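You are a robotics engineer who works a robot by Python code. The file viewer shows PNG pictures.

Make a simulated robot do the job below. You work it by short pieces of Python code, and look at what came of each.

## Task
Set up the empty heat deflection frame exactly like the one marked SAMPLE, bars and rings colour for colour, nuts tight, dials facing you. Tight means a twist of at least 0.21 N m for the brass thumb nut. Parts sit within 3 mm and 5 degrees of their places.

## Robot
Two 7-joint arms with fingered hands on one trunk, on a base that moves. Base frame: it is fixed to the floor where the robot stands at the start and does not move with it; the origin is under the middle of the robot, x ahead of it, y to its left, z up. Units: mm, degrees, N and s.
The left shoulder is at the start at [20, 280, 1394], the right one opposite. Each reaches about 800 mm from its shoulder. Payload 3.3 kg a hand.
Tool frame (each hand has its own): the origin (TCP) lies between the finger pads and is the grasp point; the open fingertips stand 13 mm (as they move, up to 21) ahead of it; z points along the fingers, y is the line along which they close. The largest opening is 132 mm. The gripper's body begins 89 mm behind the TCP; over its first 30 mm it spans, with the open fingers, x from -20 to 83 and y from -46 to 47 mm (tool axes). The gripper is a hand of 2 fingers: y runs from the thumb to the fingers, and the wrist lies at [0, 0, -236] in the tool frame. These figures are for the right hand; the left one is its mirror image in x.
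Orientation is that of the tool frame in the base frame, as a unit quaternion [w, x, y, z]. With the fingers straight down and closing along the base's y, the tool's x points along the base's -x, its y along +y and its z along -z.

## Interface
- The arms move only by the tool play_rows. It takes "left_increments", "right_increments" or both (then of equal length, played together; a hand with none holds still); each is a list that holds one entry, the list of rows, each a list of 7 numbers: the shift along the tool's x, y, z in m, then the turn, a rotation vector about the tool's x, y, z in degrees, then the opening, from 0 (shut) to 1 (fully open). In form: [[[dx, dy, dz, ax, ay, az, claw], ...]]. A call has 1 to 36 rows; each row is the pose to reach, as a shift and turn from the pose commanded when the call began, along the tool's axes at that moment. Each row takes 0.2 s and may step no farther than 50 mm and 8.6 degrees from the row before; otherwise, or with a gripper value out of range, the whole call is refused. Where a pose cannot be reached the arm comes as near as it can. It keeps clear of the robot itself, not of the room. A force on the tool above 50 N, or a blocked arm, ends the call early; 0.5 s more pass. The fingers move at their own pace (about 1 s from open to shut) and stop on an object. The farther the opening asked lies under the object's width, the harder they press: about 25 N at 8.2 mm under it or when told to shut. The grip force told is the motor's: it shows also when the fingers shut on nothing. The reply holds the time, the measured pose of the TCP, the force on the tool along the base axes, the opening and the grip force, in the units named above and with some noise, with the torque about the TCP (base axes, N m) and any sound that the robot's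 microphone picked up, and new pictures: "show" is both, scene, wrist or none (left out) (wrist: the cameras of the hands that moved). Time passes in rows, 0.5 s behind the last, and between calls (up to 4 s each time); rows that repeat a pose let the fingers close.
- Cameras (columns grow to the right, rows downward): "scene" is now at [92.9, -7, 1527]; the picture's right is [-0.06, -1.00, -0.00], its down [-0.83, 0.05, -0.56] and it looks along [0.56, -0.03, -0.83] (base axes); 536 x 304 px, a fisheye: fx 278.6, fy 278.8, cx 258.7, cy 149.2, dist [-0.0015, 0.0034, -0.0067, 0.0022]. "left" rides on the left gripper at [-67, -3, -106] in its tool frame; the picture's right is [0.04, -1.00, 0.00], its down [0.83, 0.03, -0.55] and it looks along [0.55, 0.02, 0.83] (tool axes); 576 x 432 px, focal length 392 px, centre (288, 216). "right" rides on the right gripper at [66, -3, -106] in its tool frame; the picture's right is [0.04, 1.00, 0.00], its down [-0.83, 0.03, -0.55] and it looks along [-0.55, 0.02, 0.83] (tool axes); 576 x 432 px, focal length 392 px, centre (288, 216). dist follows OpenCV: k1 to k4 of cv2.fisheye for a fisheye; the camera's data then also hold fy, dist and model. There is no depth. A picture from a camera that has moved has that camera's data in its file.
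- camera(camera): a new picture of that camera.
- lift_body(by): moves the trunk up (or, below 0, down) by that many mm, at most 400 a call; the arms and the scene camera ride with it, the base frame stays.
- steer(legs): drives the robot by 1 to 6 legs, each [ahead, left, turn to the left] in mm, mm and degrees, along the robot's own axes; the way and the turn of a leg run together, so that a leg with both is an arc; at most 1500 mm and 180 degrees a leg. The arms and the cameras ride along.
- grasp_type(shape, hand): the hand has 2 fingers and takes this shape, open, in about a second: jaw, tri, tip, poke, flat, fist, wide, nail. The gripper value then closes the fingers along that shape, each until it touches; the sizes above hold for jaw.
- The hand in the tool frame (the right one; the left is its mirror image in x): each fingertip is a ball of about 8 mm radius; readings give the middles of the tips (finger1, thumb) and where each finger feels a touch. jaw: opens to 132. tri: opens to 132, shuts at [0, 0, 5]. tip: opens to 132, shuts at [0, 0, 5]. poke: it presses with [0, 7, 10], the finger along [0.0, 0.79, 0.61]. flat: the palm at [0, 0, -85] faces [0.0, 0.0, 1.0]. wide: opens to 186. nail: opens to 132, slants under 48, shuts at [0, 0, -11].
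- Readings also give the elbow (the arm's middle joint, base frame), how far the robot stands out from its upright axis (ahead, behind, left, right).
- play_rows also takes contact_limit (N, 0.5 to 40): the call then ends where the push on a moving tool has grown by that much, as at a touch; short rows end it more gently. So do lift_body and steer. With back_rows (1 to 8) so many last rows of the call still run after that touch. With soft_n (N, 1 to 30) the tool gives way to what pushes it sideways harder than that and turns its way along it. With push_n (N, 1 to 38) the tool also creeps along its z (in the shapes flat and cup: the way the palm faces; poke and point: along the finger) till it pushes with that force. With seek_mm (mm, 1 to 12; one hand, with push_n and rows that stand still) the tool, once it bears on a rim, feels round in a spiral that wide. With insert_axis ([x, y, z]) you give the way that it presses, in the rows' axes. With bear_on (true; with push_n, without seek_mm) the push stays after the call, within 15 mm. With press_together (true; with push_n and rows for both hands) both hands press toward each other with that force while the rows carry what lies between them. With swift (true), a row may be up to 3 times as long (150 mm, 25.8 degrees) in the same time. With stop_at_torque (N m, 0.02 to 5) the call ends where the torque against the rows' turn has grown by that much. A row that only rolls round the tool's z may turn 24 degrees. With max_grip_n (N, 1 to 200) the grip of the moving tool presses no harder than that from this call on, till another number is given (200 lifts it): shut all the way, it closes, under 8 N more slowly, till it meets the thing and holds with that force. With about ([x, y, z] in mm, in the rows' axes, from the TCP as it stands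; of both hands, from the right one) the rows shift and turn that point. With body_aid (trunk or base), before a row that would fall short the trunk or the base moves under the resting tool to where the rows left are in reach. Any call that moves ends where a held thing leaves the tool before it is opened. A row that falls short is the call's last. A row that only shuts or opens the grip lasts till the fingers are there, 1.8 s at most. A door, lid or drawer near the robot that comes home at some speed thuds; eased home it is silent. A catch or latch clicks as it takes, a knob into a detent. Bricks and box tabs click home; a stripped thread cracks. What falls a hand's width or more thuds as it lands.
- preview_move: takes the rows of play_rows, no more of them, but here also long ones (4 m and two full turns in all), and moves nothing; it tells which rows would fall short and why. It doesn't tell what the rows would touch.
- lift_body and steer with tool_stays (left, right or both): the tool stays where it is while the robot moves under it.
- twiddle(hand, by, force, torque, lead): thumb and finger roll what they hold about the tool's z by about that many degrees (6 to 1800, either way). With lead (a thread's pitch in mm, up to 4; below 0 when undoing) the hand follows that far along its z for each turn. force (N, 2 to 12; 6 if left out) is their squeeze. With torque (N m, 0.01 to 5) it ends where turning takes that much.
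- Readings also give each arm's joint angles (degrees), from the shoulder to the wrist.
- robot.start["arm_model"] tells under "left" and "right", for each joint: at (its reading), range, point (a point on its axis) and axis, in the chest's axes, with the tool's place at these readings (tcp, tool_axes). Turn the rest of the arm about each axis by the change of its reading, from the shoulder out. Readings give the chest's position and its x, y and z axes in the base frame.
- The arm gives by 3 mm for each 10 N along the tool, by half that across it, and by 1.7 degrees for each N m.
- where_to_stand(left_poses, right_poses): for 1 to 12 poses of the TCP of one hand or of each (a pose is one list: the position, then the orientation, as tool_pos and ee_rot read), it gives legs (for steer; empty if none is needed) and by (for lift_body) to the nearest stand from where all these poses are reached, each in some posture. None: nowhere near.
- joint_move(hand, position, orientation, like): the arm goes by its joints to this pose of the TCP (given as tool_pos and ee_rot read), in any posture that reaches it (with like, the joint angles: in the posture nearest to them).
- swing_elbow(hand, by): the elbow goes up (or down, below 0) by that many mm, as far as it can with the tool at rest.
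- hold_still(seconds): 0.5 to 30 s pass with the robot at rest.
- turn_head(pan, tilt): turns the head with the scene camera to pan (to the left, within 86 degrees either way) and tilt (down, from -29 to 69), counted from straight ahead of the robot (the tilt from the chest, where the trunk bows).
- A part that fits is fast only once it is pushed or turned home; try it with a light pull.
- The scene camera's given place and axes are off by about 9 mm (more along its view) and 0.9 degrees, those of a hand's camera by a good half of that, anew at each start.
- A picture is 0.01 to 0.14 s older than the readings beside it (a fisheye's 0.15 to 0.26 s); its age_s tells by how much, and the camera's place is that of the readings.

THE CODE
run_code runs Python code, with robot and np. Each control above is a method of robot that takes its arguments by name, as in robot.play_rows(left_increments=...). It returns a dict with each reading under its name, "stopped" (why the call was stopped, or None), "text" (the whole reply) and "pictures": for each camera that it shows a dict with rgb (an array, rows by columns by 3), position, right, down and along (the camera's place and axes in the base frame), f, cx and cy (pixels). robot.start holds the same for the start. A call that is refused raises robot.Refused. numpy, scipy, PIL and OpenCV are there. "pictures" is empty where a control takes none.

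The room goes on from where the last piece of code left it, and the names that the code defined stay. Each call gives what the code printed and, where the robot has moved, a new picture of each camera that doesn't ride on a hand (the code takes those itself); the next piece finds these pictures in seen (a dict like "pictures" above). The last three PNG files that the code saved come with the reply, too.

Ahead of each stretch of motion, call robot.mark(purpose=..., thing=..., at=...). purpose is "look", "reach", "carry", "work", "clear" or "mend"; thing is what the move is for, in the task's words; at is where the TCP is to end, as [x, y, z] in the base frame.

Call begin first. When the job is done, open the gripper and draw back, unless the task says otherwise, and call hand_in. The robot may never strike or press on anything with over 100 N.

Request:
begin()

```text
The code runs in /workdir/runs/start0.
time: 0.0
left_tool_pos: [344.7, 24.7, 1269.4]
left_ee_rot: [-0.001, 0.0, 1.0, -0.001]
left_contact_force: [-0.1, 0.8, -0.3]
left_torque: [0.05, 0.03, 0.03]
left_opening: 131.8
left_finger_force: 0.0
left_shape: jaw
left_fingertips: [[0.0, 74.2, 4.7], [0.1, -75.1, 5.7]]
left_joint angles: [135.6, -7.0, -110.6, 86.0, -66.0, 46.8, -85.3]
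left_elbow: [227.9, 215.7, 1590.7]
right_tool_pos: [165.0, -497.5, 1268.9]
right_ee_rot: [0.0, -0.001, 1.0, 0.0]
right_contact_force: [-0.6, -0.2, -0.4]
right_torque: [0.02, 0.0, -0.01]
right_opening: 131.8
right_finger_force: 0.1
right_shape: jaw
right_fingertips: [[0.1, 73.4, 5.5], [-0.2, -74.4, 5.4]]
right_joint angles: [149.7, -5.5, 93.7, 131.4, 43.8, 42.5, 37.3]
right_elbow: [169.2, -278.5, 1647.4]
trunk travel left (down, up): [-675.0, 86.0]
robot x, y, heading: [-1.7, -1.4, 0.1]
stands out: [437.0, 280.0, 336.0, 582.0]
chest position: [3.9, -0.4, 1392.1]
chest axes: [[1.0, 0.0, -0.0039], [0.0, 1.0, 0.0015], [0.0039, -0.0015, 1.0]]
head pan, tilt: [-3.4, 55.7]
at 0 s; pictures: scene
```

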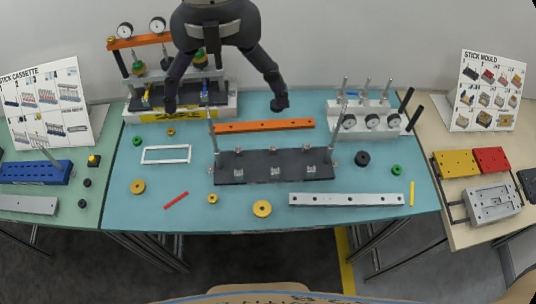

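```python
import numpy as np, cv2, json
from PIL import Image
print(robot.start.keys())
for k,v in robot.start.items():
    if k not in('pictures','text'): print(k,v)
def save(p,name,scale=1,crop=None):
    im=p['rgb'] if isinstance(p,dict) else p
    if crop: im=im[crop[1]:crop[3],crop[0]:crop[2]]
    im=cv2.resize(im,None,fx=scale,fy=scale,interpolation=cv2.INTER_CUBIC)
    Image.fromarray(im).save(name)
s0=robot.start['pictures']['scene']
print({k:v for k,v in s0.items() if k!='rgb'})
save(s0,'s0.png',3)
l0=robot.camera(camera='left')['pictures']['left']
r0=robot.camera(camera='right')['pictures']['right']
save(l0,'l0.png',2);save(r0,'r0.png',2)
for p in (l0,r0): print({k:v for k,v in p.items() if k!='rgb'})
```

```text
dict_keys(['stopped', 'text', 'time', 'left_tool_pos', 'left_ee_rot', 'left_contact_force', 'left_torque', 'left_opening', 'left_finger_force', 'left_shape', 'left_fingertips', 'left_joint angles', 'left_elbow', 'right_tool_pos', 'right_ee_rot', 'right_contact_force', 'right_torque', 'right_opening', 'right_finger_force', 'right_shape', 'right_fingertips', 'right_joint angles', 'right_elbow', 'trunk travel left (down, up)', 'robot x, y, heading', 'stands out', 'chest position', 'chest axes', 'head pan, tilt', 'pictures', 'arm_model'])
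stopped None
time 0.0
left_tool_pos [344.7, 24.7, 1269.4]
left_ee_rot [-0.001, 0.0, 1.0, -0.001]
left_contact_force [-0.1, 0.8, -0.3]
left_torque [0.05, 0.03, 0.03]
left_opening 131.8
left_finger_force 0.0
left_shape jaw
left_fingertips [[0.0, 74.2, 4.7], [0.1, -75.1, 5.7]]
left_joint angles [135.6, -7.0, -110.6, 86.0, -66.0, 46.8, -85.3]
left_elbow [227.9, 215.7, 1590.7]
right_tool_pos [165.0, -497.5, 1268.9]
right_ee_rot [0.0, -0.001, 1.0, 0.0]
right_contact_force [-0.6, -0.2, -0.4]
right_torque [0.02, 0.0, -0.01]
right_opening 131.8
right_finger_force 0.1
right_shape jaw
right_fingertips [[0.1, 73.4, 5.5], [-0.2, -74.4, 5.4]]
right_joint angles [149.7, -5.5, 93.7, 131.4, 43.8, 42.5, 37.3]
right_elbow [169.2, -278.5, 1647.4]
trunk travel left (down, up) [-675.0, 86.0]
robot x, y, heading [-1.7, -1.4, 0.1]
stands out [437.0, 280.0, 336.0, 582.0]
chest position [3.9, -0.4, 1392.1]
chest axes [[1.0, 0.0, -0.0039], [0.0, 1.0, 0.0015], [0.0039, -0.0015, 1.0]]
head pan, tilt [-3.4, 55.7]
arm_model {'left': {'at': [135.63, -6.99, -110.6, 85.97, -66.03, 46.78, -85.26], 'range': [[-66.0, 170.0], [-23.0, 147.0], [-147.0, 147.0], [2.0, 144.0], [-84.0, 84.0], [-115.0, 115.0], [-172.0, 172.0]], 'point': [[16.2, 216.3, 0.6], [16.2, 282.3, 0.5], [76.6, 271.8, 62.7], [222.6, 220.9, 198.5], [285.6, 34.0, 164.8], [337.2, 29.7, 116.7], [337.6, 29.5, 61.7]], 'axis': [[0.0, -1.0, 0.0015], [-0.7167, 0.0011, 0.6973], [-0.6922, 0.1206, -0.7116], [0.7007, 0.3483, -0.6226], [-0.6783, 0.055, -0.7327], [0.0828, 0.9966, -0.0018], [-0.0057, 0.0023, 1.0]], 'slides': [False, False, False, False, False, False, False], 'tcp': [338.6, 29.1, -119.7], 'tool_axes': [[-1.0, 0.0002, -0.0057], [0.0002, 1.0, -0.0023], [0.0057, -0.0023, -1.0]]}, 'right': {'at': [149.74, -5.5, 93.74, 131.41, 43.85, 42.48, 37.3],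 'range': [[-66.0, 170.0], [-23.0, 147.0], [-147.0, 147.0], [2.0, 144.0], [-84.0, 84.0], [-115.0, 115.0], [-172.0, 172.0]], 'point': [[16.1, -212.1, 1.3], [16.1, -278.1, 1.4], [59.8, -269.6, 76.6], [164.5, -278.0, 253.5], [127.1, -454.7, 167.7], [156.5, -492.9, 115.8], [156.8, -493.1, 60.8]], 'axis': [[0.0, -1.0, 0.0015], [0.8651, -0.0008, -0.5016], [0.4993, 0.0971, 0.861], [0.8601, 0.0641, -0.506], [0.4435, -0.5841, 0.6798], [0.7949, 0.6067, 0.0028], [0.0059, -0.0031, -1.0]], 'slides': [False, False, False, False, False, False, False], 'tcp': [157.8, -493.6, -120.6], 'tool_axes': [[-1.0, -0.001, -0.0059], [-0.0009, 1.0, -0.0031], [0.0059, -0.0031, -1.0]]}}
{'position': array([  92.9,   -7. , 1527. ]), 'right': array([-0.0595, -0.9982, -0.0013]), 'down': array([-0.8265,  0.05  , -0.5607]), 'along': array([ 0.5597, -0.0322, -0.828 ]), 'f': 278.6, 'cx': 258.7, 'cy': 149.2, 'fy': 278.8, 'dist': array([-0.0015,  0.0034, -0.0067,  0.0022]), 'model': 'fisheye', 'age_s': 0.196}
{'position': array([ 412.1,   22.3, 1375.7]), 'right': array([-3.990e-02, -9.993e-01,  2.000e-04]), 'down': array([-0.8324,  0.0332,  0.5531]), 'along': array([-0.5528,  0.022 , -0.8331]), 'f': 392.4, 'cx': 288.0, 'cy': 216.0, 'age_s': 0.041}
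{'position': array([  99.6, -500. , 1373.7]), 'right': array([-4.120e-02,  9.991e-01, -9.000e-04]), 'down': array([0.8335, 0.0349, 0.5514]), 'along': array([ 0.551 ,  0.0219, -0.8342]), 'f': 392.4, 'cx': 288.0, 'cy': 216.0, 'age_s': 0.026}
at 0 s; pictures: s0.png, l0.png, r0.png
```

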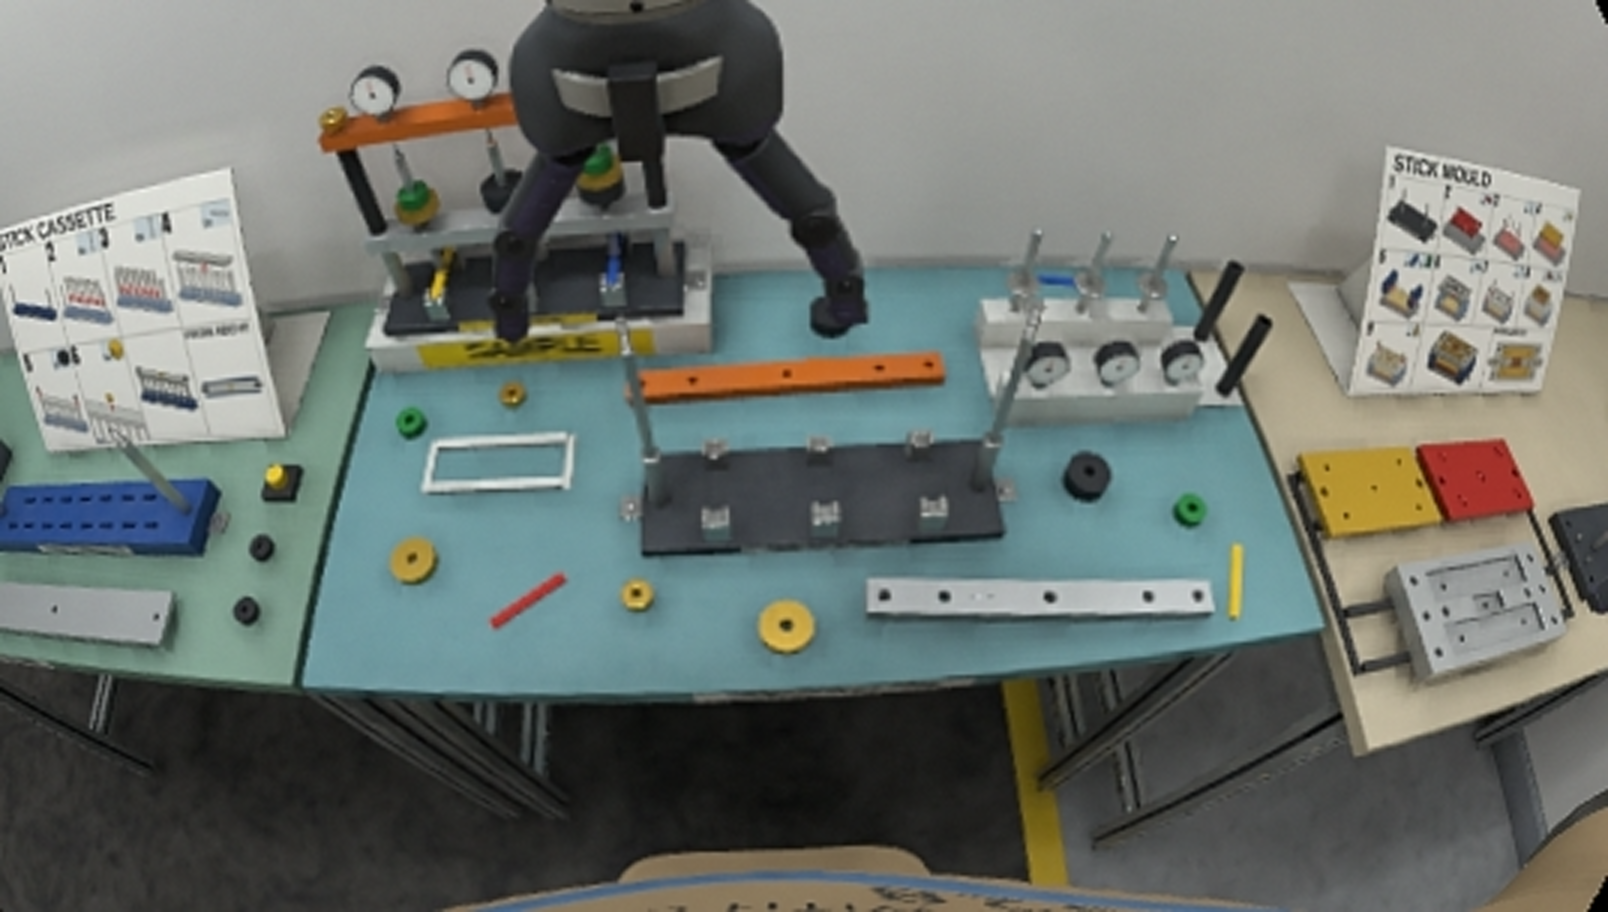

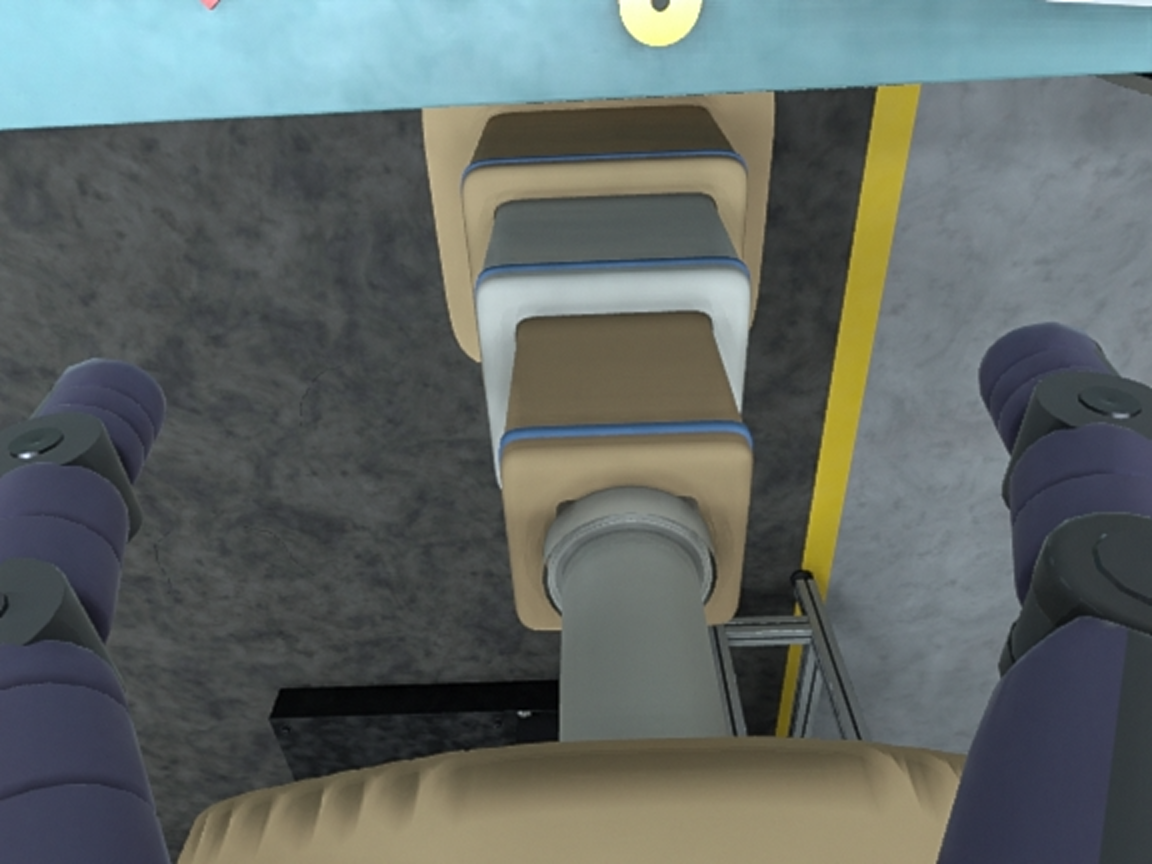

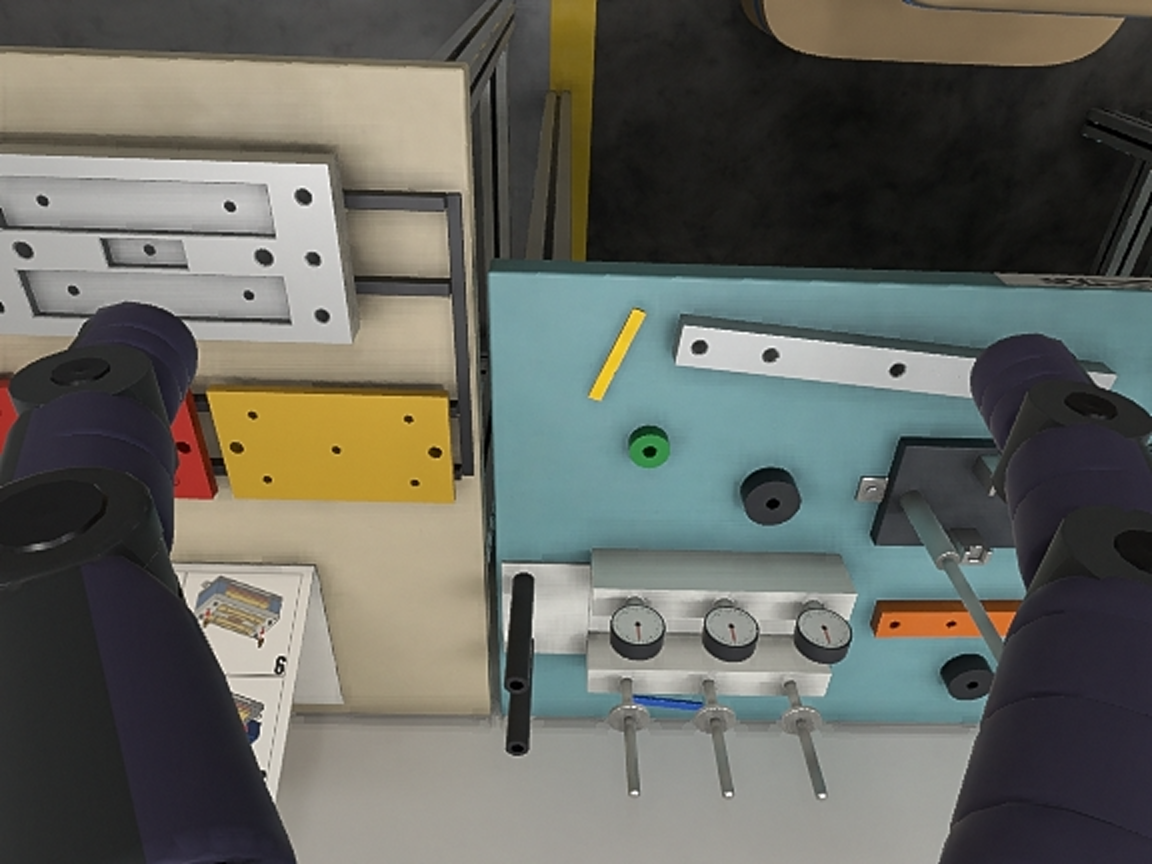

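```python
from scipy.spatial.transform import Rotation as Rot
from scipy.optimize import least_squares
np.set_printoptions(precision=2,suppress=True,linewidth=150)
def camR(p): return np.array([p['right'],p['down'],p['along']]).T
def ray(p,u,v):
    if p.get('model')=='fisheye':
        x=(u-p['cx'])/p['f']; y=(v-p['cy'])/p['fy']; td=np.hypot(x,y); t=td; k=p['dist']
        for _ in range(20): t=td/(1+k[0]*t**2+k[1]*t**4+k[2]*t**6+k[3]*t**8)
        d=np.array([x/td*np.sin(t),y/td*np.sin(t),np.cos(t)]) if td>1e-9 else np.array([0,0,1.])
    else:
        d=np.array([(u-p['cx'])/p['f'],(v-p['cy'])/p['f'],1.])
    d=camR(p)@d
    return d/np.linalg.norm(d)
def proj(p,X):
    X=np.atleast_2d(np.array(X,float)); c=(X-p['position'])@np.linalg.inv(camR(p)).T
    if p.get('model')=='fisheye':
        r=np.hypot(c[:,0],c[:,1]); t=np.arctan2(r,c[:,2]); k=p['dist']
        td=t*(1+k[0]*t**2+k[1]*t**4+k[2]*t**6+k[3]*t**8)
        o=np.c_[p['cx']+p['f']*td*c[:,0]/r,p['cy']+p['fy']*td*c[:,1]/r]
    else: o=np.c_[p['cx']+p['f']*c[:,0]/c[:,2],p['cy']+p['f']*c[:,1]/c[:,2]]
    return o[0] if len(o)==1 else o
def onz(p,u,v,z):
    d=ray(p,u,v); return p['position']+d*(z-p['position'][2])/d[2]
def tri(obs):
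    A=np.zeros((3,3));b=np.zeros(3)
    for p,u,v in obs:
        d=ray(p,u,v);M=np.eye(3)-np.outer(d,d);A+=M;b+=M@p['position']
    X=np.linalg.solve(A,b)
    return X,[float(np.round(np.linalg.norm(np.cross(X-p['position'],ray(p,u,v))),1)) for p,u,v in obs]
def S(u,v,s): return ((u+.5)/s-.5,(v+.5)/s-.5)
pairs={'green':((1191,508),(649,452)),'black':((1088,470),(772,503)),'silverR':((1198,596),(699,347)),'silver2':((1148,596),(770,355)),'silver3':((1049,597),(897,369)),
'corner':((1322,628),(490,272)),'orangeR':((928,364),(894,625)),'dial3':((1183,366),(637,627)),'rod3':((1172,239),(634,794)),'rod1':((1036,234),(822,796)),'sleeve':((1265,320),(516,685)),'sleeve2':((1235,265),(517,748)),'tab':((1007,491),(871,490))}
for k,(a,b) in pairs.items(): print(k,*tri([(s0,*S(*a,3)),(r0,*S(*b,2))]))
def avg(cam,n=6):
    ps=[robot.camera(camera=cam)['pictures'][cam] for _ in range(n)]
    p=dict(ps[-1]); p['rgb']=np.mean([q['rgb'].astype(float) for q in ps],0).round().astype(np.uint8)
    for k in('position','right','down','along'): p[k]=np.mean([q[k] for q in ps],0)
    return p
s0a=avg('scene',10)
save(s0a,'a.png',8,(95,5,255,135))
save(s0a,'b.png',8,(290,60,440,180))
r0a=avg('right',6)
save(r0a,'c.png',6,(240,250,460,410))
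```

```text
green [ 439.37 -430.46  879.13] [2.1, 2.1]
black [ 485.76 -328.36  881.92] [0.4, 0.4]
silverR [ 345.45 -404.66  884.26] [2.2, 2.2]
silver2 [ 351.37 -353.72  882.65] [1.4, 1.4]
silver3 [ 361.54 -259.69  878.91] [0.7, 0.7]
corner [ 302.07 -550.54  865.53] [3.9, 3.9]
orangeR [ 624.63 -191.85  878.36] [1.2, 1.2]
dial3 [ 558.76 -434.32  948.19] [0.7, 0.7]
rod3 [ 660.71 -432.88 1023.65] [0.6, 0.6]
rod1 [ 664.72 -285.91 1020.36] [0.7, 0.7]
sleeve [ 580.87 -525.83  990.25] [0.7, 0.7]
sleeve2 [ 660.03 -525.35  989.12] [1.2, 1.2]
tab [ 477.46 -246.37  869.15] [1.0, 1.0]
at 0 s; pictures: a.png, b.png, c.png
```

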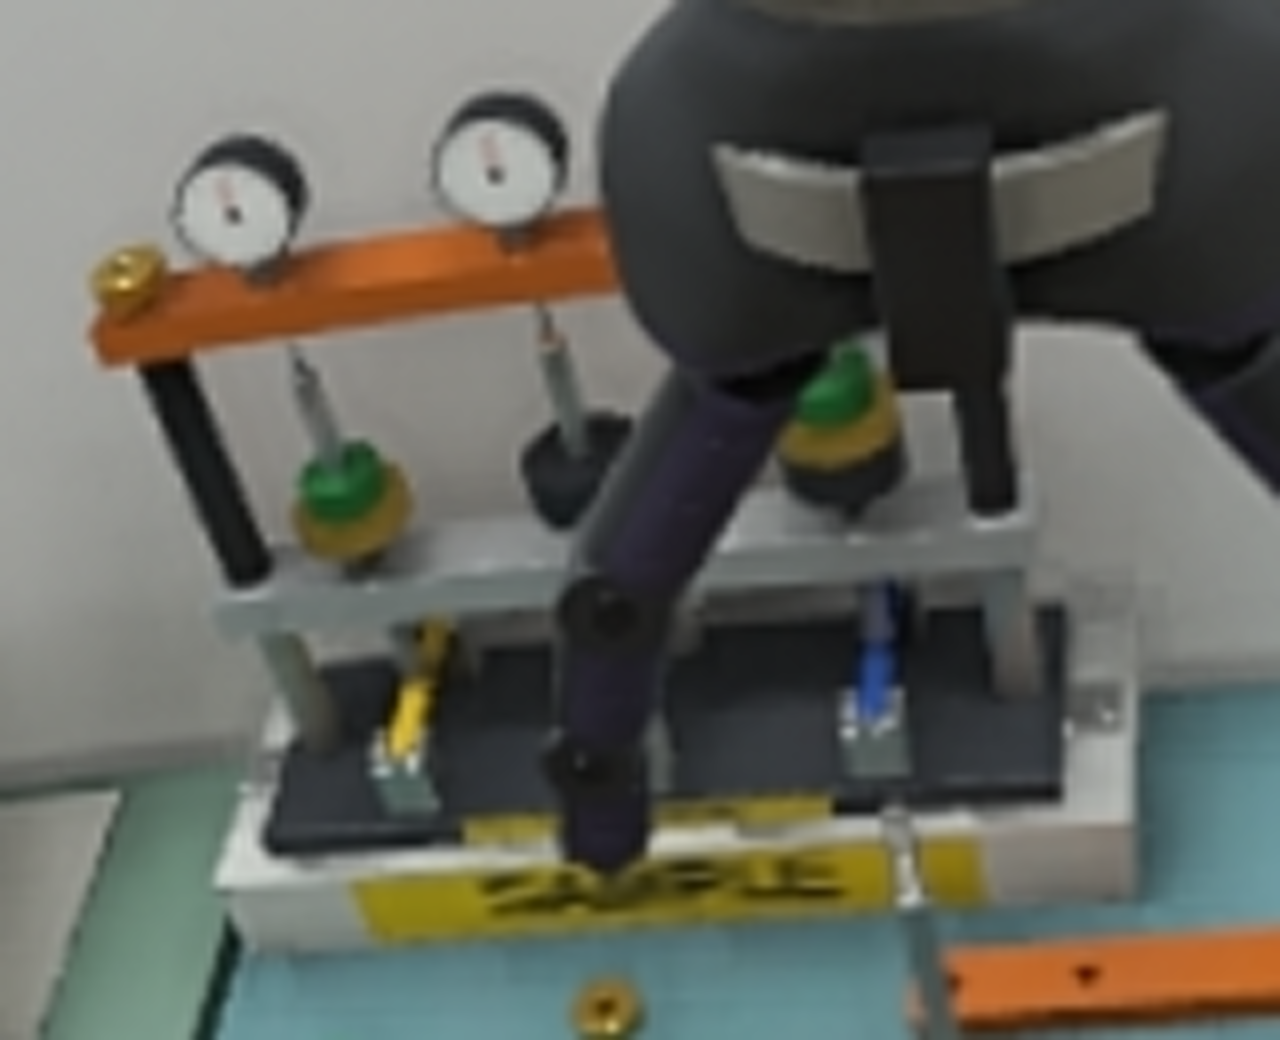

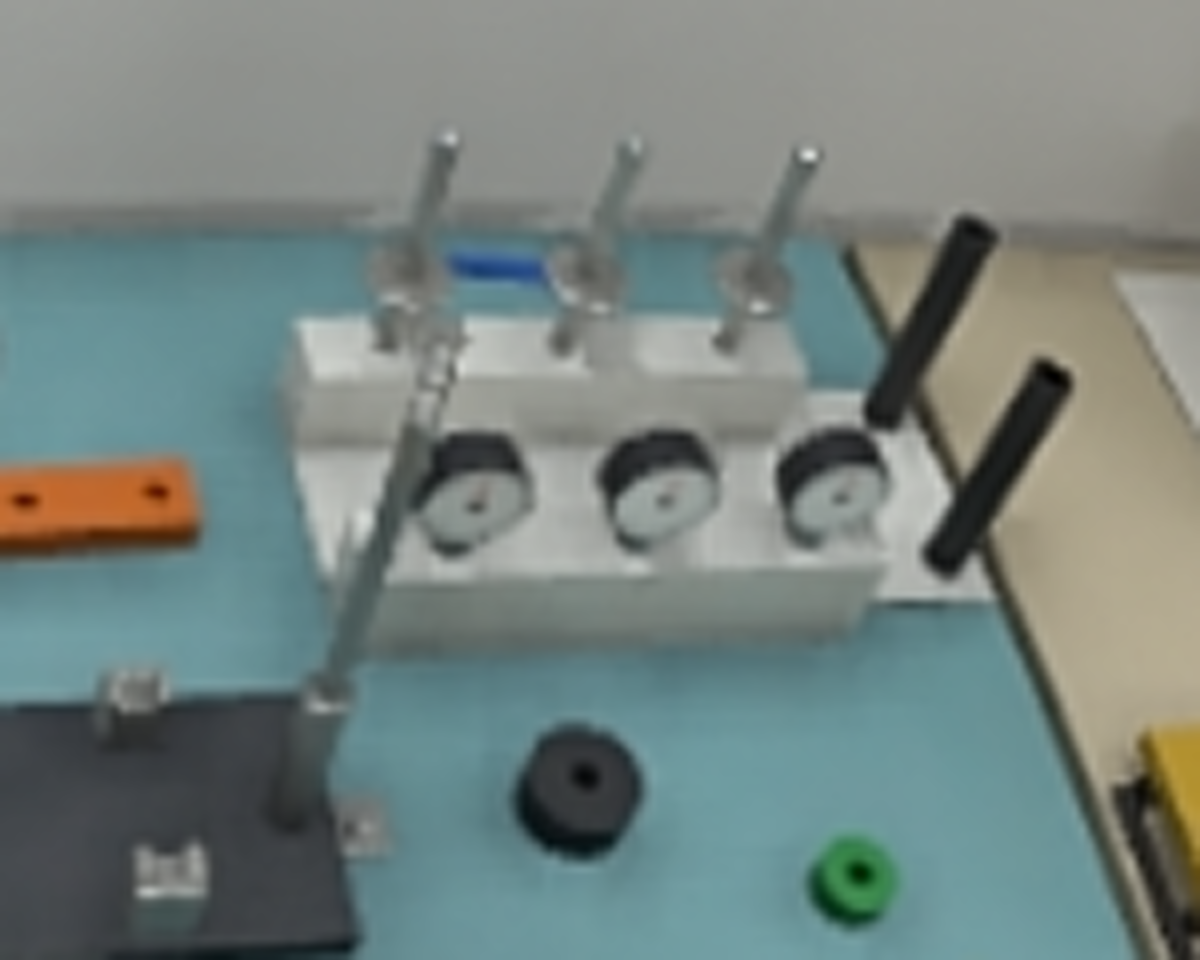

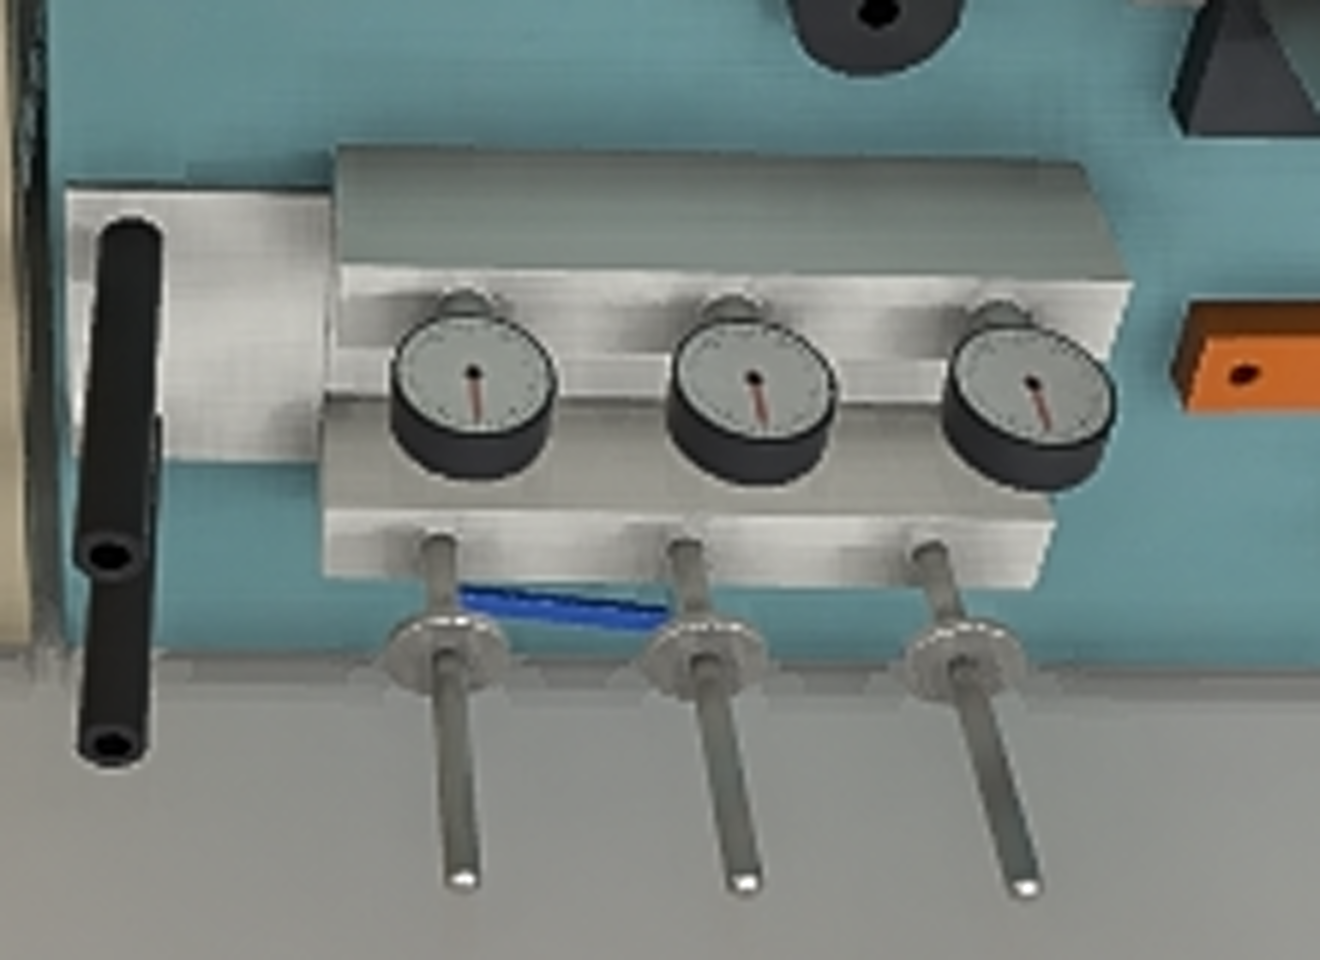

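```python
ZT=865
for k,(u,v,z) in {'redA':(495,625,869),'redB':(563,576,869),'yelA':(1237,546,869),'yelB':(1235,618,869),'blueA':(1040,279,869),'blueB':(1075,282,869),
 'greenL':(411,420,879),'yellowL':(412,557,877),'yellowM':(786,625,877),'nutF':(637,594,878),'nutB':(512,393,878),'blackB':(830,312,885),
 'postLbase':(657,497,877),'postRbase':(985,482,877),'plateFL':(643,550,877),'plateFR':(1003,533,877),'silverL':(884,596,881),'orangeL':(641,382,881),'orangeM':(787,373,881),
 'supF1':(715,514,900),'supF2':(825,510,900),'supF3':(933,505,900),'supB1':(714,447,900),'supB2':(819,443,900),'supB3':(921,439,900),
 'whiteFL':(424,490,870),'whiteBR':(574,434,870),'sampleFL':(374,371,865),'sampleFR':(712,349,865),'wall':(850,268,865),'tableFL':(303,683,865)}.items():
    print(k,onz(s0,*S(u,v,3),z))
print('blue',onz(r0,*S(636,699,2),869),onz(r0,*S(700,707,2),869))
print('yel',onz(r0,*S(640,311,2),869),onz(r0,*S(595,399,2),869))
AM=robot.start['arm_model']
def fk(hand,q,chest=None,caxes=None,full=False):
    m=AM[hand]; R=np.eye(3); t=np.zeros(3); pts=[];axs=[]
    for i in range(7):
        a=np.array(m['axis'][i]);a=a/np.linalg.norm(a);p=np.array(m['point'][i])
        pts.append(R@p+t);axs.append(R@a)
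        Ri=Rot.from_rotvec(a*np.radians(q[i]-m['at'][i])).as_matrix()
        t=R@(p-Ri@p)+t; R=R@Ri
    P=R@np.array(m['tcp'])+t; Rt=R@np.array(m['tool_axes']).T
    if chest is None: chest=last['chest position']
    if caxes is None: caxes=last['chest axes']
    C=np.array(caxes).T; c=np.array(chest)
    if full: return C@P+c,C@Rt,[C@x+c for x in pts],[C@x for x in axs]
    return C@P+c,C@Rt
last=dict(robot.start)
for h in('left','right'):
    print(fk(h,last[h+'_joint angles'],full=True)[:3])
```

```text
redA [366.98 224.37 869.  ]
redB [413.13 164.91 869.  ]
yelA [ 395.69 -474.97  869.  ]
yelB [ 321.95 -446.81  869.  ]
blueA [ 757.28 -352.58  869.  ]
blueB [ 752.35 -395.98  869.  ]
greenL [589.07 341.39 879.  ]
yellowL [432.   311.58 877.  ]
yellowM [354.87 -29.14 877.  ]
nutF [389.21  96.13 878.  ]
nutB [616.28 233.68 878.  ]
blackB [697.13 -98.02 885.  ]
postLbase [485.76  80.1  877.  ]
postRbase [ 483.   -223.77  877.  ]
plateFL [432.   91.8 877. ]
plateFR [ 428.21 -230.3   877.  ]
silverL [ 373.93 -113.43  881.  ]
orangeL [617.9   98.76 881.  ]
orangeM [619.8  -47.39 881.  ]
supF1 [451.92  26.21 900.  ]
supF2 [450.22 -68.95 900.  ]
supF3 [ 448.87 -164.35  900.  ]
supB1 [521.95  25.77 900.  ]
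supB2 [520.57 -69.84 900.  ]
supB3 [ 519.38 -164.47  900.  ]
whiteFL [509.11 314.73 870.  ]
whiteBR [566.29 165.27 870.  ]
sampleFL [672.3  411.49 865.  ]
sampleFR [670.3   27.89 865.  ]
wall [ 784.38 -130.87  865.  ]
tableFL [309.5  413.17 865.  ]
blue [ 747.74 -414.59  869.  ] [ 757.38 -349.47  869.  ]
yel [ 329.34 -446.58  869.  ] [ 402.3  -474.13  869.  ]
(array([ 341.73,   28.82, 1270.83]), array([[-1.,  0.,  0.],
       [ 0.,  1., -0.],
       [-0., -0., -1.]]), [array([  20.1 ,  215.9 , 1392.96]), array([  20.1 ,  281.9 , 1392.96]), array([  80.78,  271.29, 1454.88]), array([ 227.37,  220.15, 1589.95]), array([ 290.13,   33.29, 1555.59]), array([ 341.5 ,   29.03, 1507.24]), array([ 341.63,   28.92, 1452.24])])
(array([ 160.83, -494.07, 1270.16]), array([[-1.,  0.,  0.],
       [ 0.,  1., -0.],
       [-0., -0., -1.]]), [array([  20.01, -212.5 , 1393.02]), array([  20.01, -278.5 , 1393.02]), array([  64.05, -270.11, 1468.03]), array([ 169.55, -278.78, 1644.45]), array([ 131.67, -455.38, 1558.64]), array([ 160.77, -493.58, 1506.57]), array([ 160.78, -493.73, 1451.57])])
at 0 s; pictures: none, as the robot has not moved
```

```python
def Rdown(a,tilt=None):
    # tool z down, tool x at heading a (deg)
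    c,s=np.cos(np.radians(a)),np.sin(np.radians(a))
    R=np.array([[c,s,0],[s,-c,0],[0,0,-1.]])
    if tilt is not None: R=Rot.from_rotvec(np.radians(tilt)).as_matrix()@R
    return R
def q_of(R):
    x,y,z,w=Rot.from_matrix(R).as_quat(); return [float(w),float(x),float(y),float(z)]
def R_of(q): return Rot.from_quat([q[1],q[2],q[3],q[0]]).as_matrix()
def pose(P,R): return [float(x) for x in P]+q_of(R)
def wts(**k):
    r=robot.where_to_stand(**k); print(r['text'][:400])
wts(right_poses=[pose([752,-385,872],Rdown(90))])
wts(right_poses=[pose([752,-385,872],Rdown(-90))])
wts(right_poses=[pose([752,-385,872],Rdown(90,[0,-8,0]))])
wts(right_poses=[pose([365,-460,872],Rdown(160)),pose([485,-165,905],Rdown(180))])
wts(right_poses=[pose([485,25,905],Rdown(180))])
wts(left_poses=[pose([390,195,872],Rdown(-52)),pose([485,-70,905],Rdown(0))])
wts(right_poses=[pose([662,-286,1000],Rdown(180)),pose([662,-433,1120],Rdown(180)),pose([485,25,1150],Rdown(180)),pose([660,-525,1100],Rdown(180))])
# robot body front from left camera
for u,v in [(470,160),(745,158),(505,432),(748,428),(425,110)]:
    print(ray(l0,*S(u,v,2)))
```

```text
legs: [[225.0, 0.0, 0.0], [0.0, 0.0, 15.0]]
by: -300.0
legs: [[225.0, 0.0, 0.0], [0.0, 0.0, 15.0]]
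by: -300.0
legs: [[150.0, 0.0, 0.0], [0.0, 0.0, 30.0]]
by: -200.0
legs: [[75.0, 0.0, 0.0]]
by: -100.0
legs: [[75.0, 75.0, 0.0]]
by: -200.0
legs: [[150.0, -150.0, 0.0]]
by: 0.0
legs: [[150.0, -75.0, 0.0], [0.0, 0.0, 30.0]]
by: 0.0
[-0.24  0.14 -0.96]
[-0.25 -0.19 -0.95]
[-0.55  0.11 -0.83]
[-0.54 -0.19 -0.82]
[-0.18  0.18 -0.97]
at 0 s; pictures: scene
```

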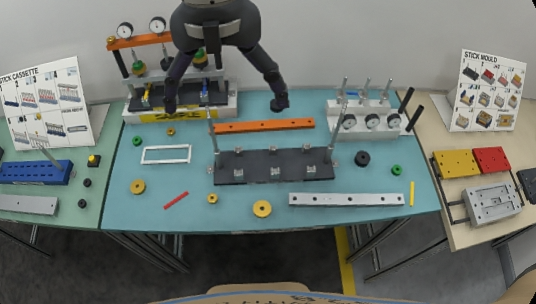

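```python
def sym(p,a,b,s=2):
    da,db=ray(p,*S(*a,s)),ray(p,*S(*b,s)); o=p['position']
    # same z, y symmetric about -1
    def f(z):
        A=o+da*(z-o[2])/da[2];B=o+db*(z-o[2])/db[2];return A,B
    zs=np.arange(-200,1350,2.); e=[abs(f(z)[0][1]+f(z)[1][1]+2) for z in zs]
    return f(zs[np.argmin(e)])
for n,a,b in[('tan top',(502,445),(751,440)),('tan bottom',(517,325),(713,320)),('white top',(477,282),(749,275)),('white bot',(496,210),(714,205)),('tan2 top',(463,178),(747,170)),('tan2 bot',(487,122),(706,117)),('base',(423,112),(775,100))]:
    print(n,*sym(l0,a,b))
for z in (150,200,250,300,350): print(z,onz(s0,*S(770,848,3),z),onz(r0,*S(950,64,2),z))
print(tri([(s0,*S(908,856,3)),(r0,*S(790,48,2))]))
print(ray(s0,*S(770,872,3)),ray(l0,*S(650,738,2)))
print(tri([(s0,*S(775,872,3)),(l0,*S(650,738,2))]))
r=robot.preview_move(left_increments=[[[0,0,0,0,0,0,1]]]);print(r['text'])
save(l0,'a.png',3,(180,20,420,400))
```

```text
tan top [ 91.71  89.19 906.  ] [ 88.88 -91.12 906.  ]
tan bottom [ 88.14  91.6  700.  ] [ 85.92 -93.66 700.  ]
white top [115.52 131.06 658.  ] [ 112.18 -133.02  658.  ]
white bot [102.62 136.2  396.  ] [  98.   -138.16  396.  ]
tan2 top [150.55 169.32 420.  ] [ 146.39 -171.28  420.  ]
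tan2 bot [ 102.09  196.24 -114.  ] [  94.87 -198.23 -114.  ]
base [167.02 265.99 110.  ] [ 162.82 -268.01  110.  ]
150 [255.98  -3.46 150.  ] [256.29  38.26 150.  ]
200 [250.06  -3.59 200.  ] [249.89  16.26 200.  ]
250 [244.14  -3.72 250.  ] [243.49  -5.73 250.  ]
300 [238.21  -3.85 300.  ] [237.09 -27.72 300.  ]
350 [232.29  -3.98 350.  ] [230.68 -49.72 350.  ]
(array([ 226.6 , -212.09,  225.15]), [9.6, 9.6])
[ 0.09  0.   -1.  ] [-0.82 -0.05 -0.57]
(array([ 124.08,   -2.22, 1173.44]), [5.3, 5.3])
every row is in reach
left fingertips at the last pose, as now bent (base frame): [[344.0, 101.0, 1266.0], [344.0, -48.0, 1267.0]]
at 0 s; pictures: scene, a.png
```

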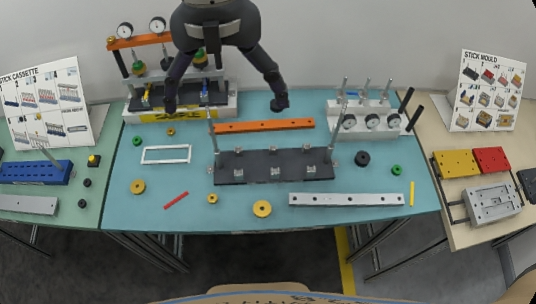

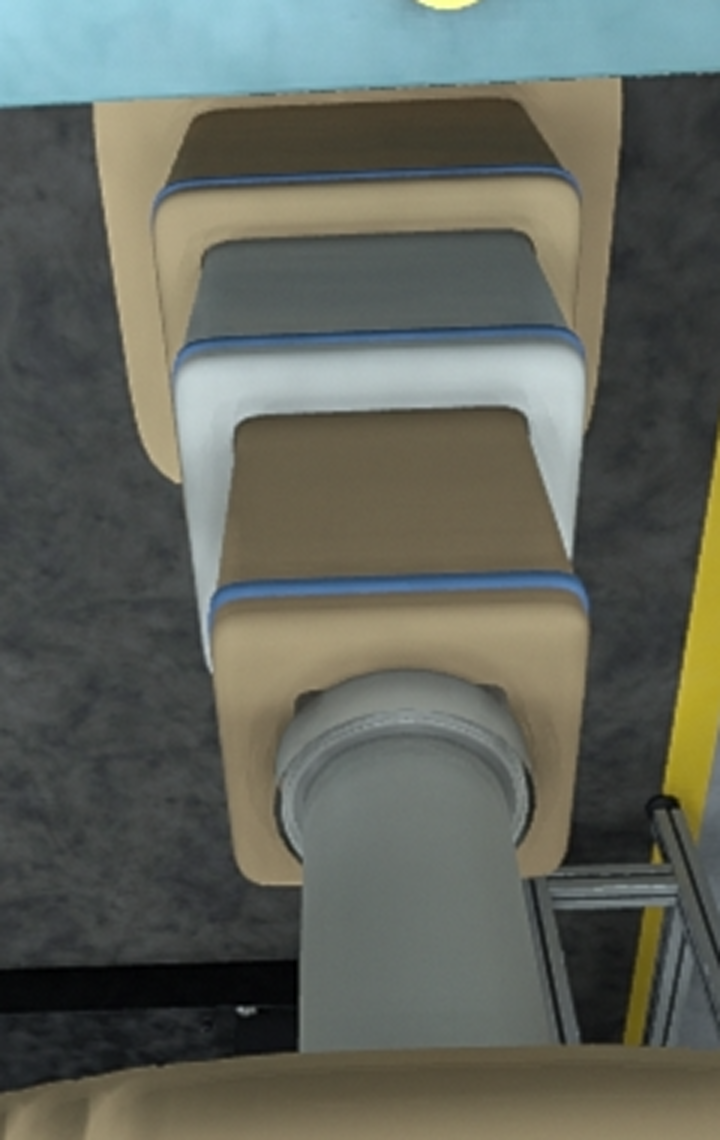

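```python
PICS={'s0':s0a,'r0':r0a,'l0':l0}
def upd(r):
    global last
    last={**last,**{k:v for k,v in r.items() if k not in('pictures',)}}
    return r
def snap(cam,name,n=4):
    rs=[robot.camera(camera=cam) for _ in range(n)]
    ps=[r['pictures'][cam] for r in rs]
    p=dict(ps[-1]); p['rgb']=np.mean([q['rgb'].astype(float) for q in ps],0).round().astype(np.uint8)
    for k in('position','right','down','along'): p[k]=np.mean([q[k] for q in ps],0)
    p['cam']=cam; p['sd']=np.std([q['position'] for q in ps],0)
    PICS[name]=p
    return p
PICS['s0']['cam']='scene';PICS['r0']['cam']='right';PICS['l0']['cam']='left'
robot.mark(purpose='reach',thing='yellow and red bars',at=[295,-497,1269])
r=upd(robot.steer(legs=[[130,0,0]]))
print(r['text'])
s1=snap('scene','s1',6);l1=snap('left','l1');r1=snap('right','r1')
print(l1['sd'],r1['sd'],s1['sd'])
print(robot.camera(camera='left').keys())
save(s1,'a.png',3);save(l1,'b.png',2);save(r1,'c.png',2)
```

```text
time: 2.1
left_tool_pos: [477.5, 26.0, 1269.0]
left_ee_rot: [-0.002, -0.001, 1.0, 0.0]
left_contact_force: [0.5, 0.3, 0.0]
left_torque: [-0.03, 0.02, 0.0]
left_opening: 131.8
left_finger_force: 0.1
left_shape: jaw
left_fingertips: [[0.0, 74.2, 4.7], [0.1, -75.1, 5.7]]
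left_joint angles: [135.6, -7.2, -110.7, 85.8, -66.0, 46.9, -85.4]
left_elbow: [361.0, 222.4, 1590.5]
right_tool_pos: [298.9, -497.0, 1268.9]
right_ee_rot: [-0.002, -0.002, 1.0, 0.001]
right_contact_force: [-0.2, -0.2, 0.8]
right_torque: [0.02, 0.0, -0.03]
right_opening: 131.8
right_finger_force: 0.1
right_shape: jaw
right_fingertips: [[0.1, 73.4, 5.5], [-0.2, -74.4, 5.4]]
right_joint angles: [149.7, -5.5, 93.9, 131.3, 43.9, 42.6, 37.6]
right_elbow: [303.2, -279.7, 1642.9]
trunk travel left (down, up): [-675.0, 86.0]
robot x, y, heading: [129.8, 0.1, 0.1]
stands out: [438.0, 294.0, 336.0, 581.0]
chest position: [137.9, -3.2, 1392.6]
chest axes: [[1.0, 0.0017, -0.0046], [-0.0017, 1.0, 0.0016], [0.0046, -0.0016, 1.0]]
head pan, tilt: [-3.4, 55.7]
[0. 0. 0.] [0. 0. 0.] [0. 0. 0.]
dict_keys(['stopped', 'text', 'taken', 'pictures'])
at 2 s; pictures: scene, a.png, b.png, c.png
```

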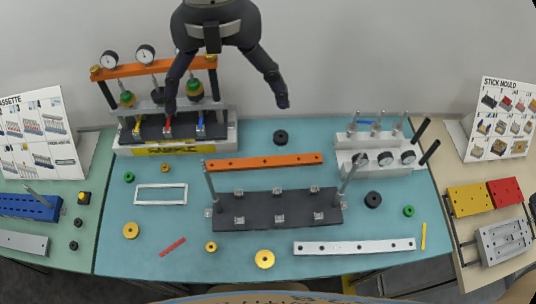

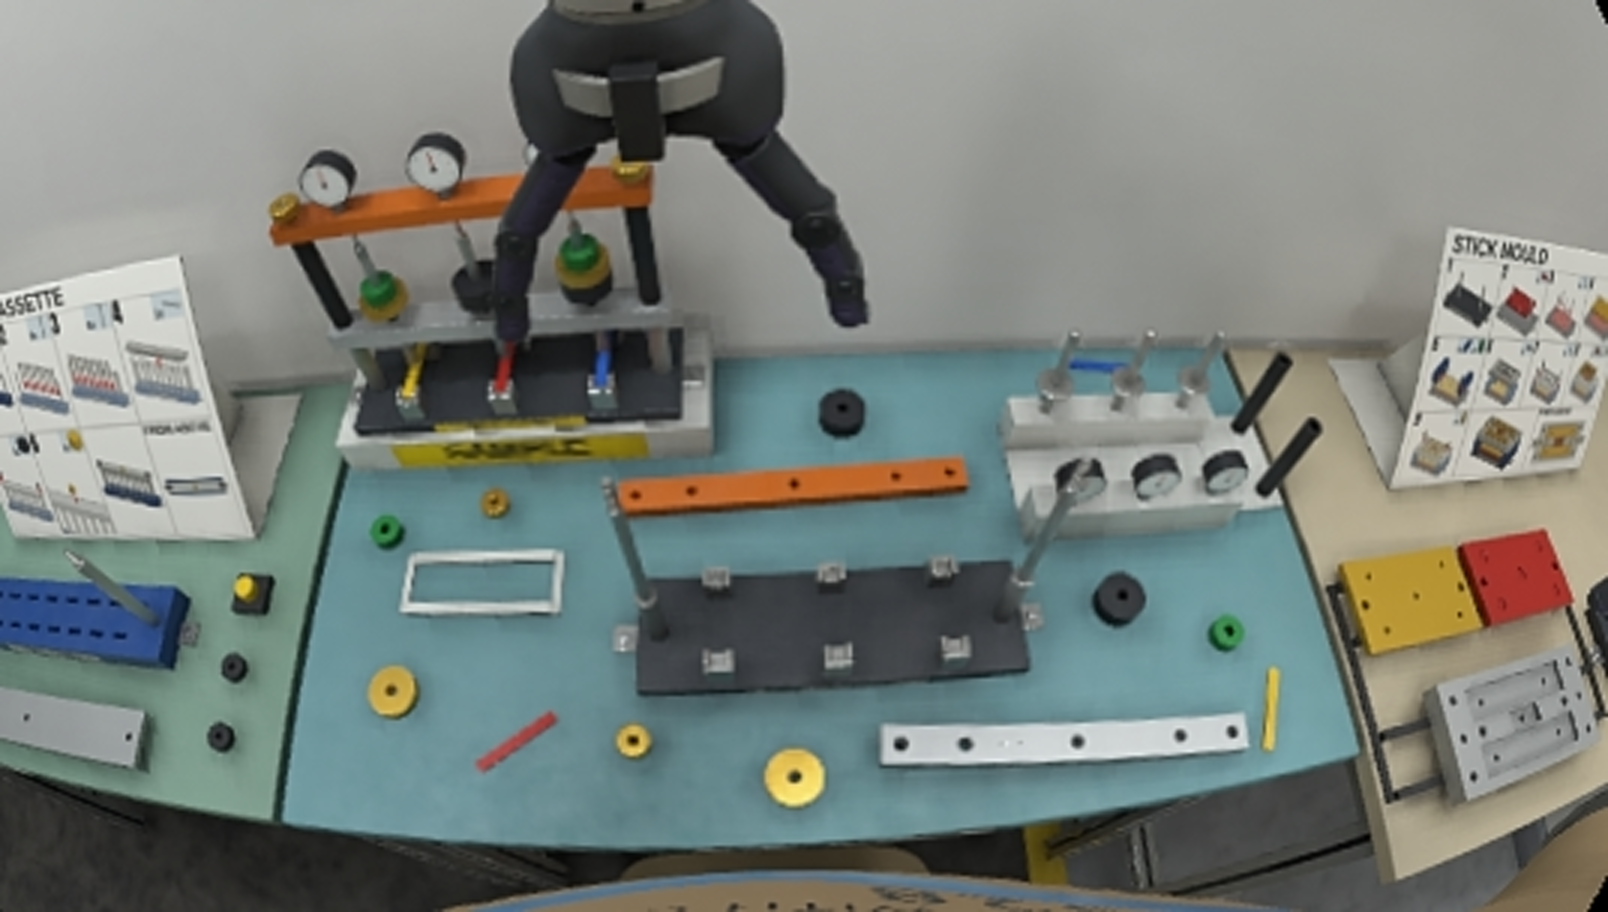

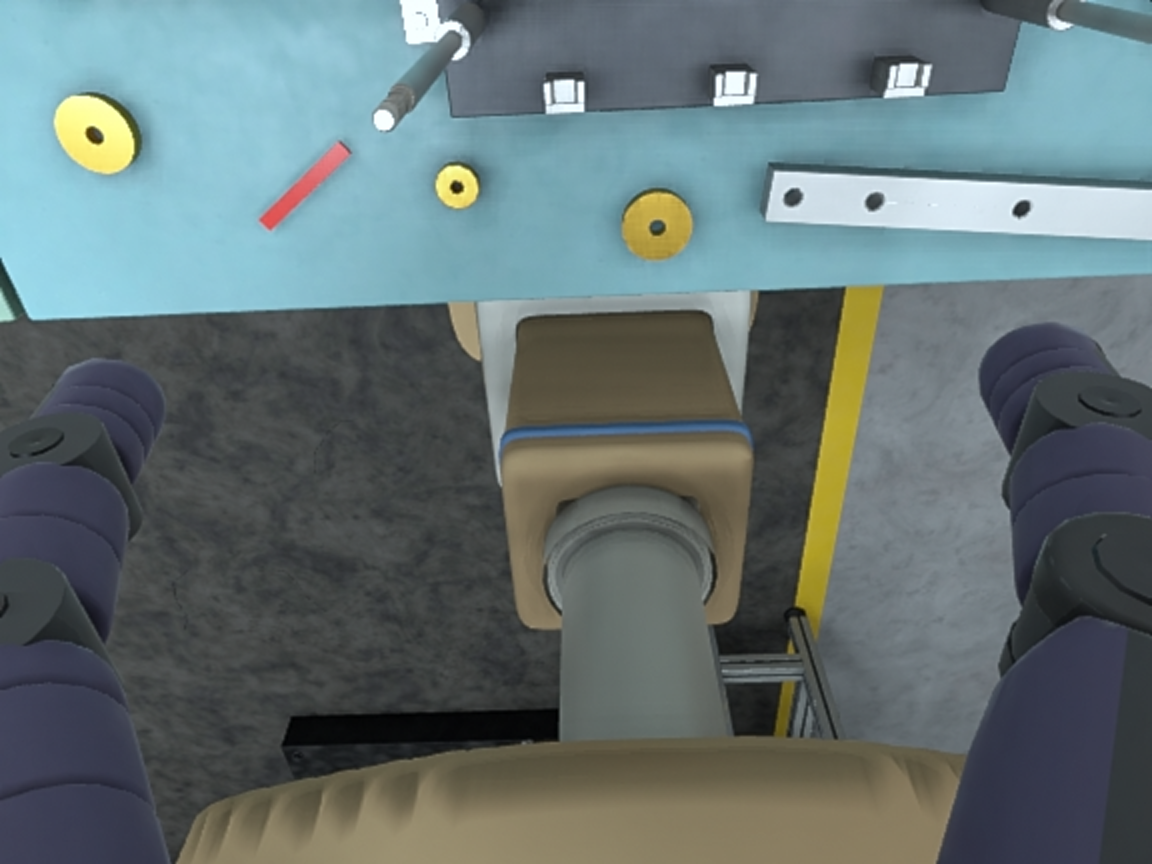

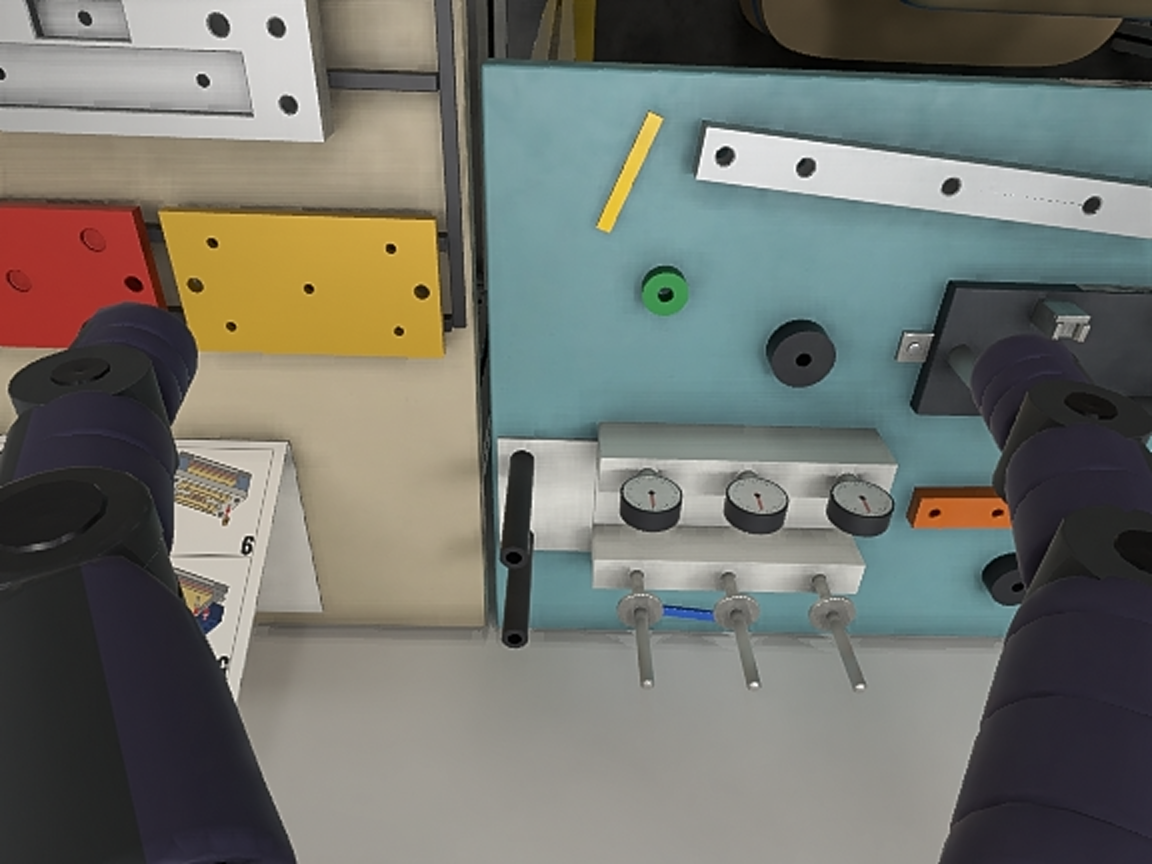

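```python
def view(p,name,crop,scale,grid=True,marks=None):
    im=p['rgb'][crop[1]:crop[3],crop[0]:crop[2]]
    im=cv2.resize(im,None,fx=scale,fy=scale,interpolation=cv2.INTER_CUBIC).copy()
    if grid:
        st=10 if scale>=5 else 20 if scale>=3 else 50
        for u in range((crop[0]//st+1)*st,crop[2],st):
            x=int(round((u-crop[0]+.5)*scale-.5)); cv2.line(im,(x,0),(x,8),(255,0,255),1); cv2.putText(im,str(u),(x-12,20),0,.38,(255,0,255),1)
        for v in range((crop[1]//st+1)*st,crop[3],st):
            y=int(round((v-crop[1]+.5)*scale-.5)); cv2.line(im,(0,y),(8,y),(255,0,255),1); cv2.putText(im,str(v),(10,y+4),0,.38,(255,0,255),1)
    if marks is not None:
        for u,v in np.atleast_2d(marks):
            if not(np.isfinite(u) and abs(u)<5000 and abs(v)<5000): continue
            x,y=(u-crop[0]+.5)*scale-.5,(v-crop[1]+.5)*scale-.5
            cv2.circle(im,(int(round(x*16)),int(round(y*16))),20,(255,0,0),-1,cv2.LINE_AA,4)
    Image.fromarray(im).save(name)
view(l1,'a.png',(170,0,400,120),6)
view(s1,'b.png',(80,35,250,165),8)
view(r1,'c.png',(430,120,576,240),8)
```

```text
at 2 s; pictures: a.png, b.png, c.png
```

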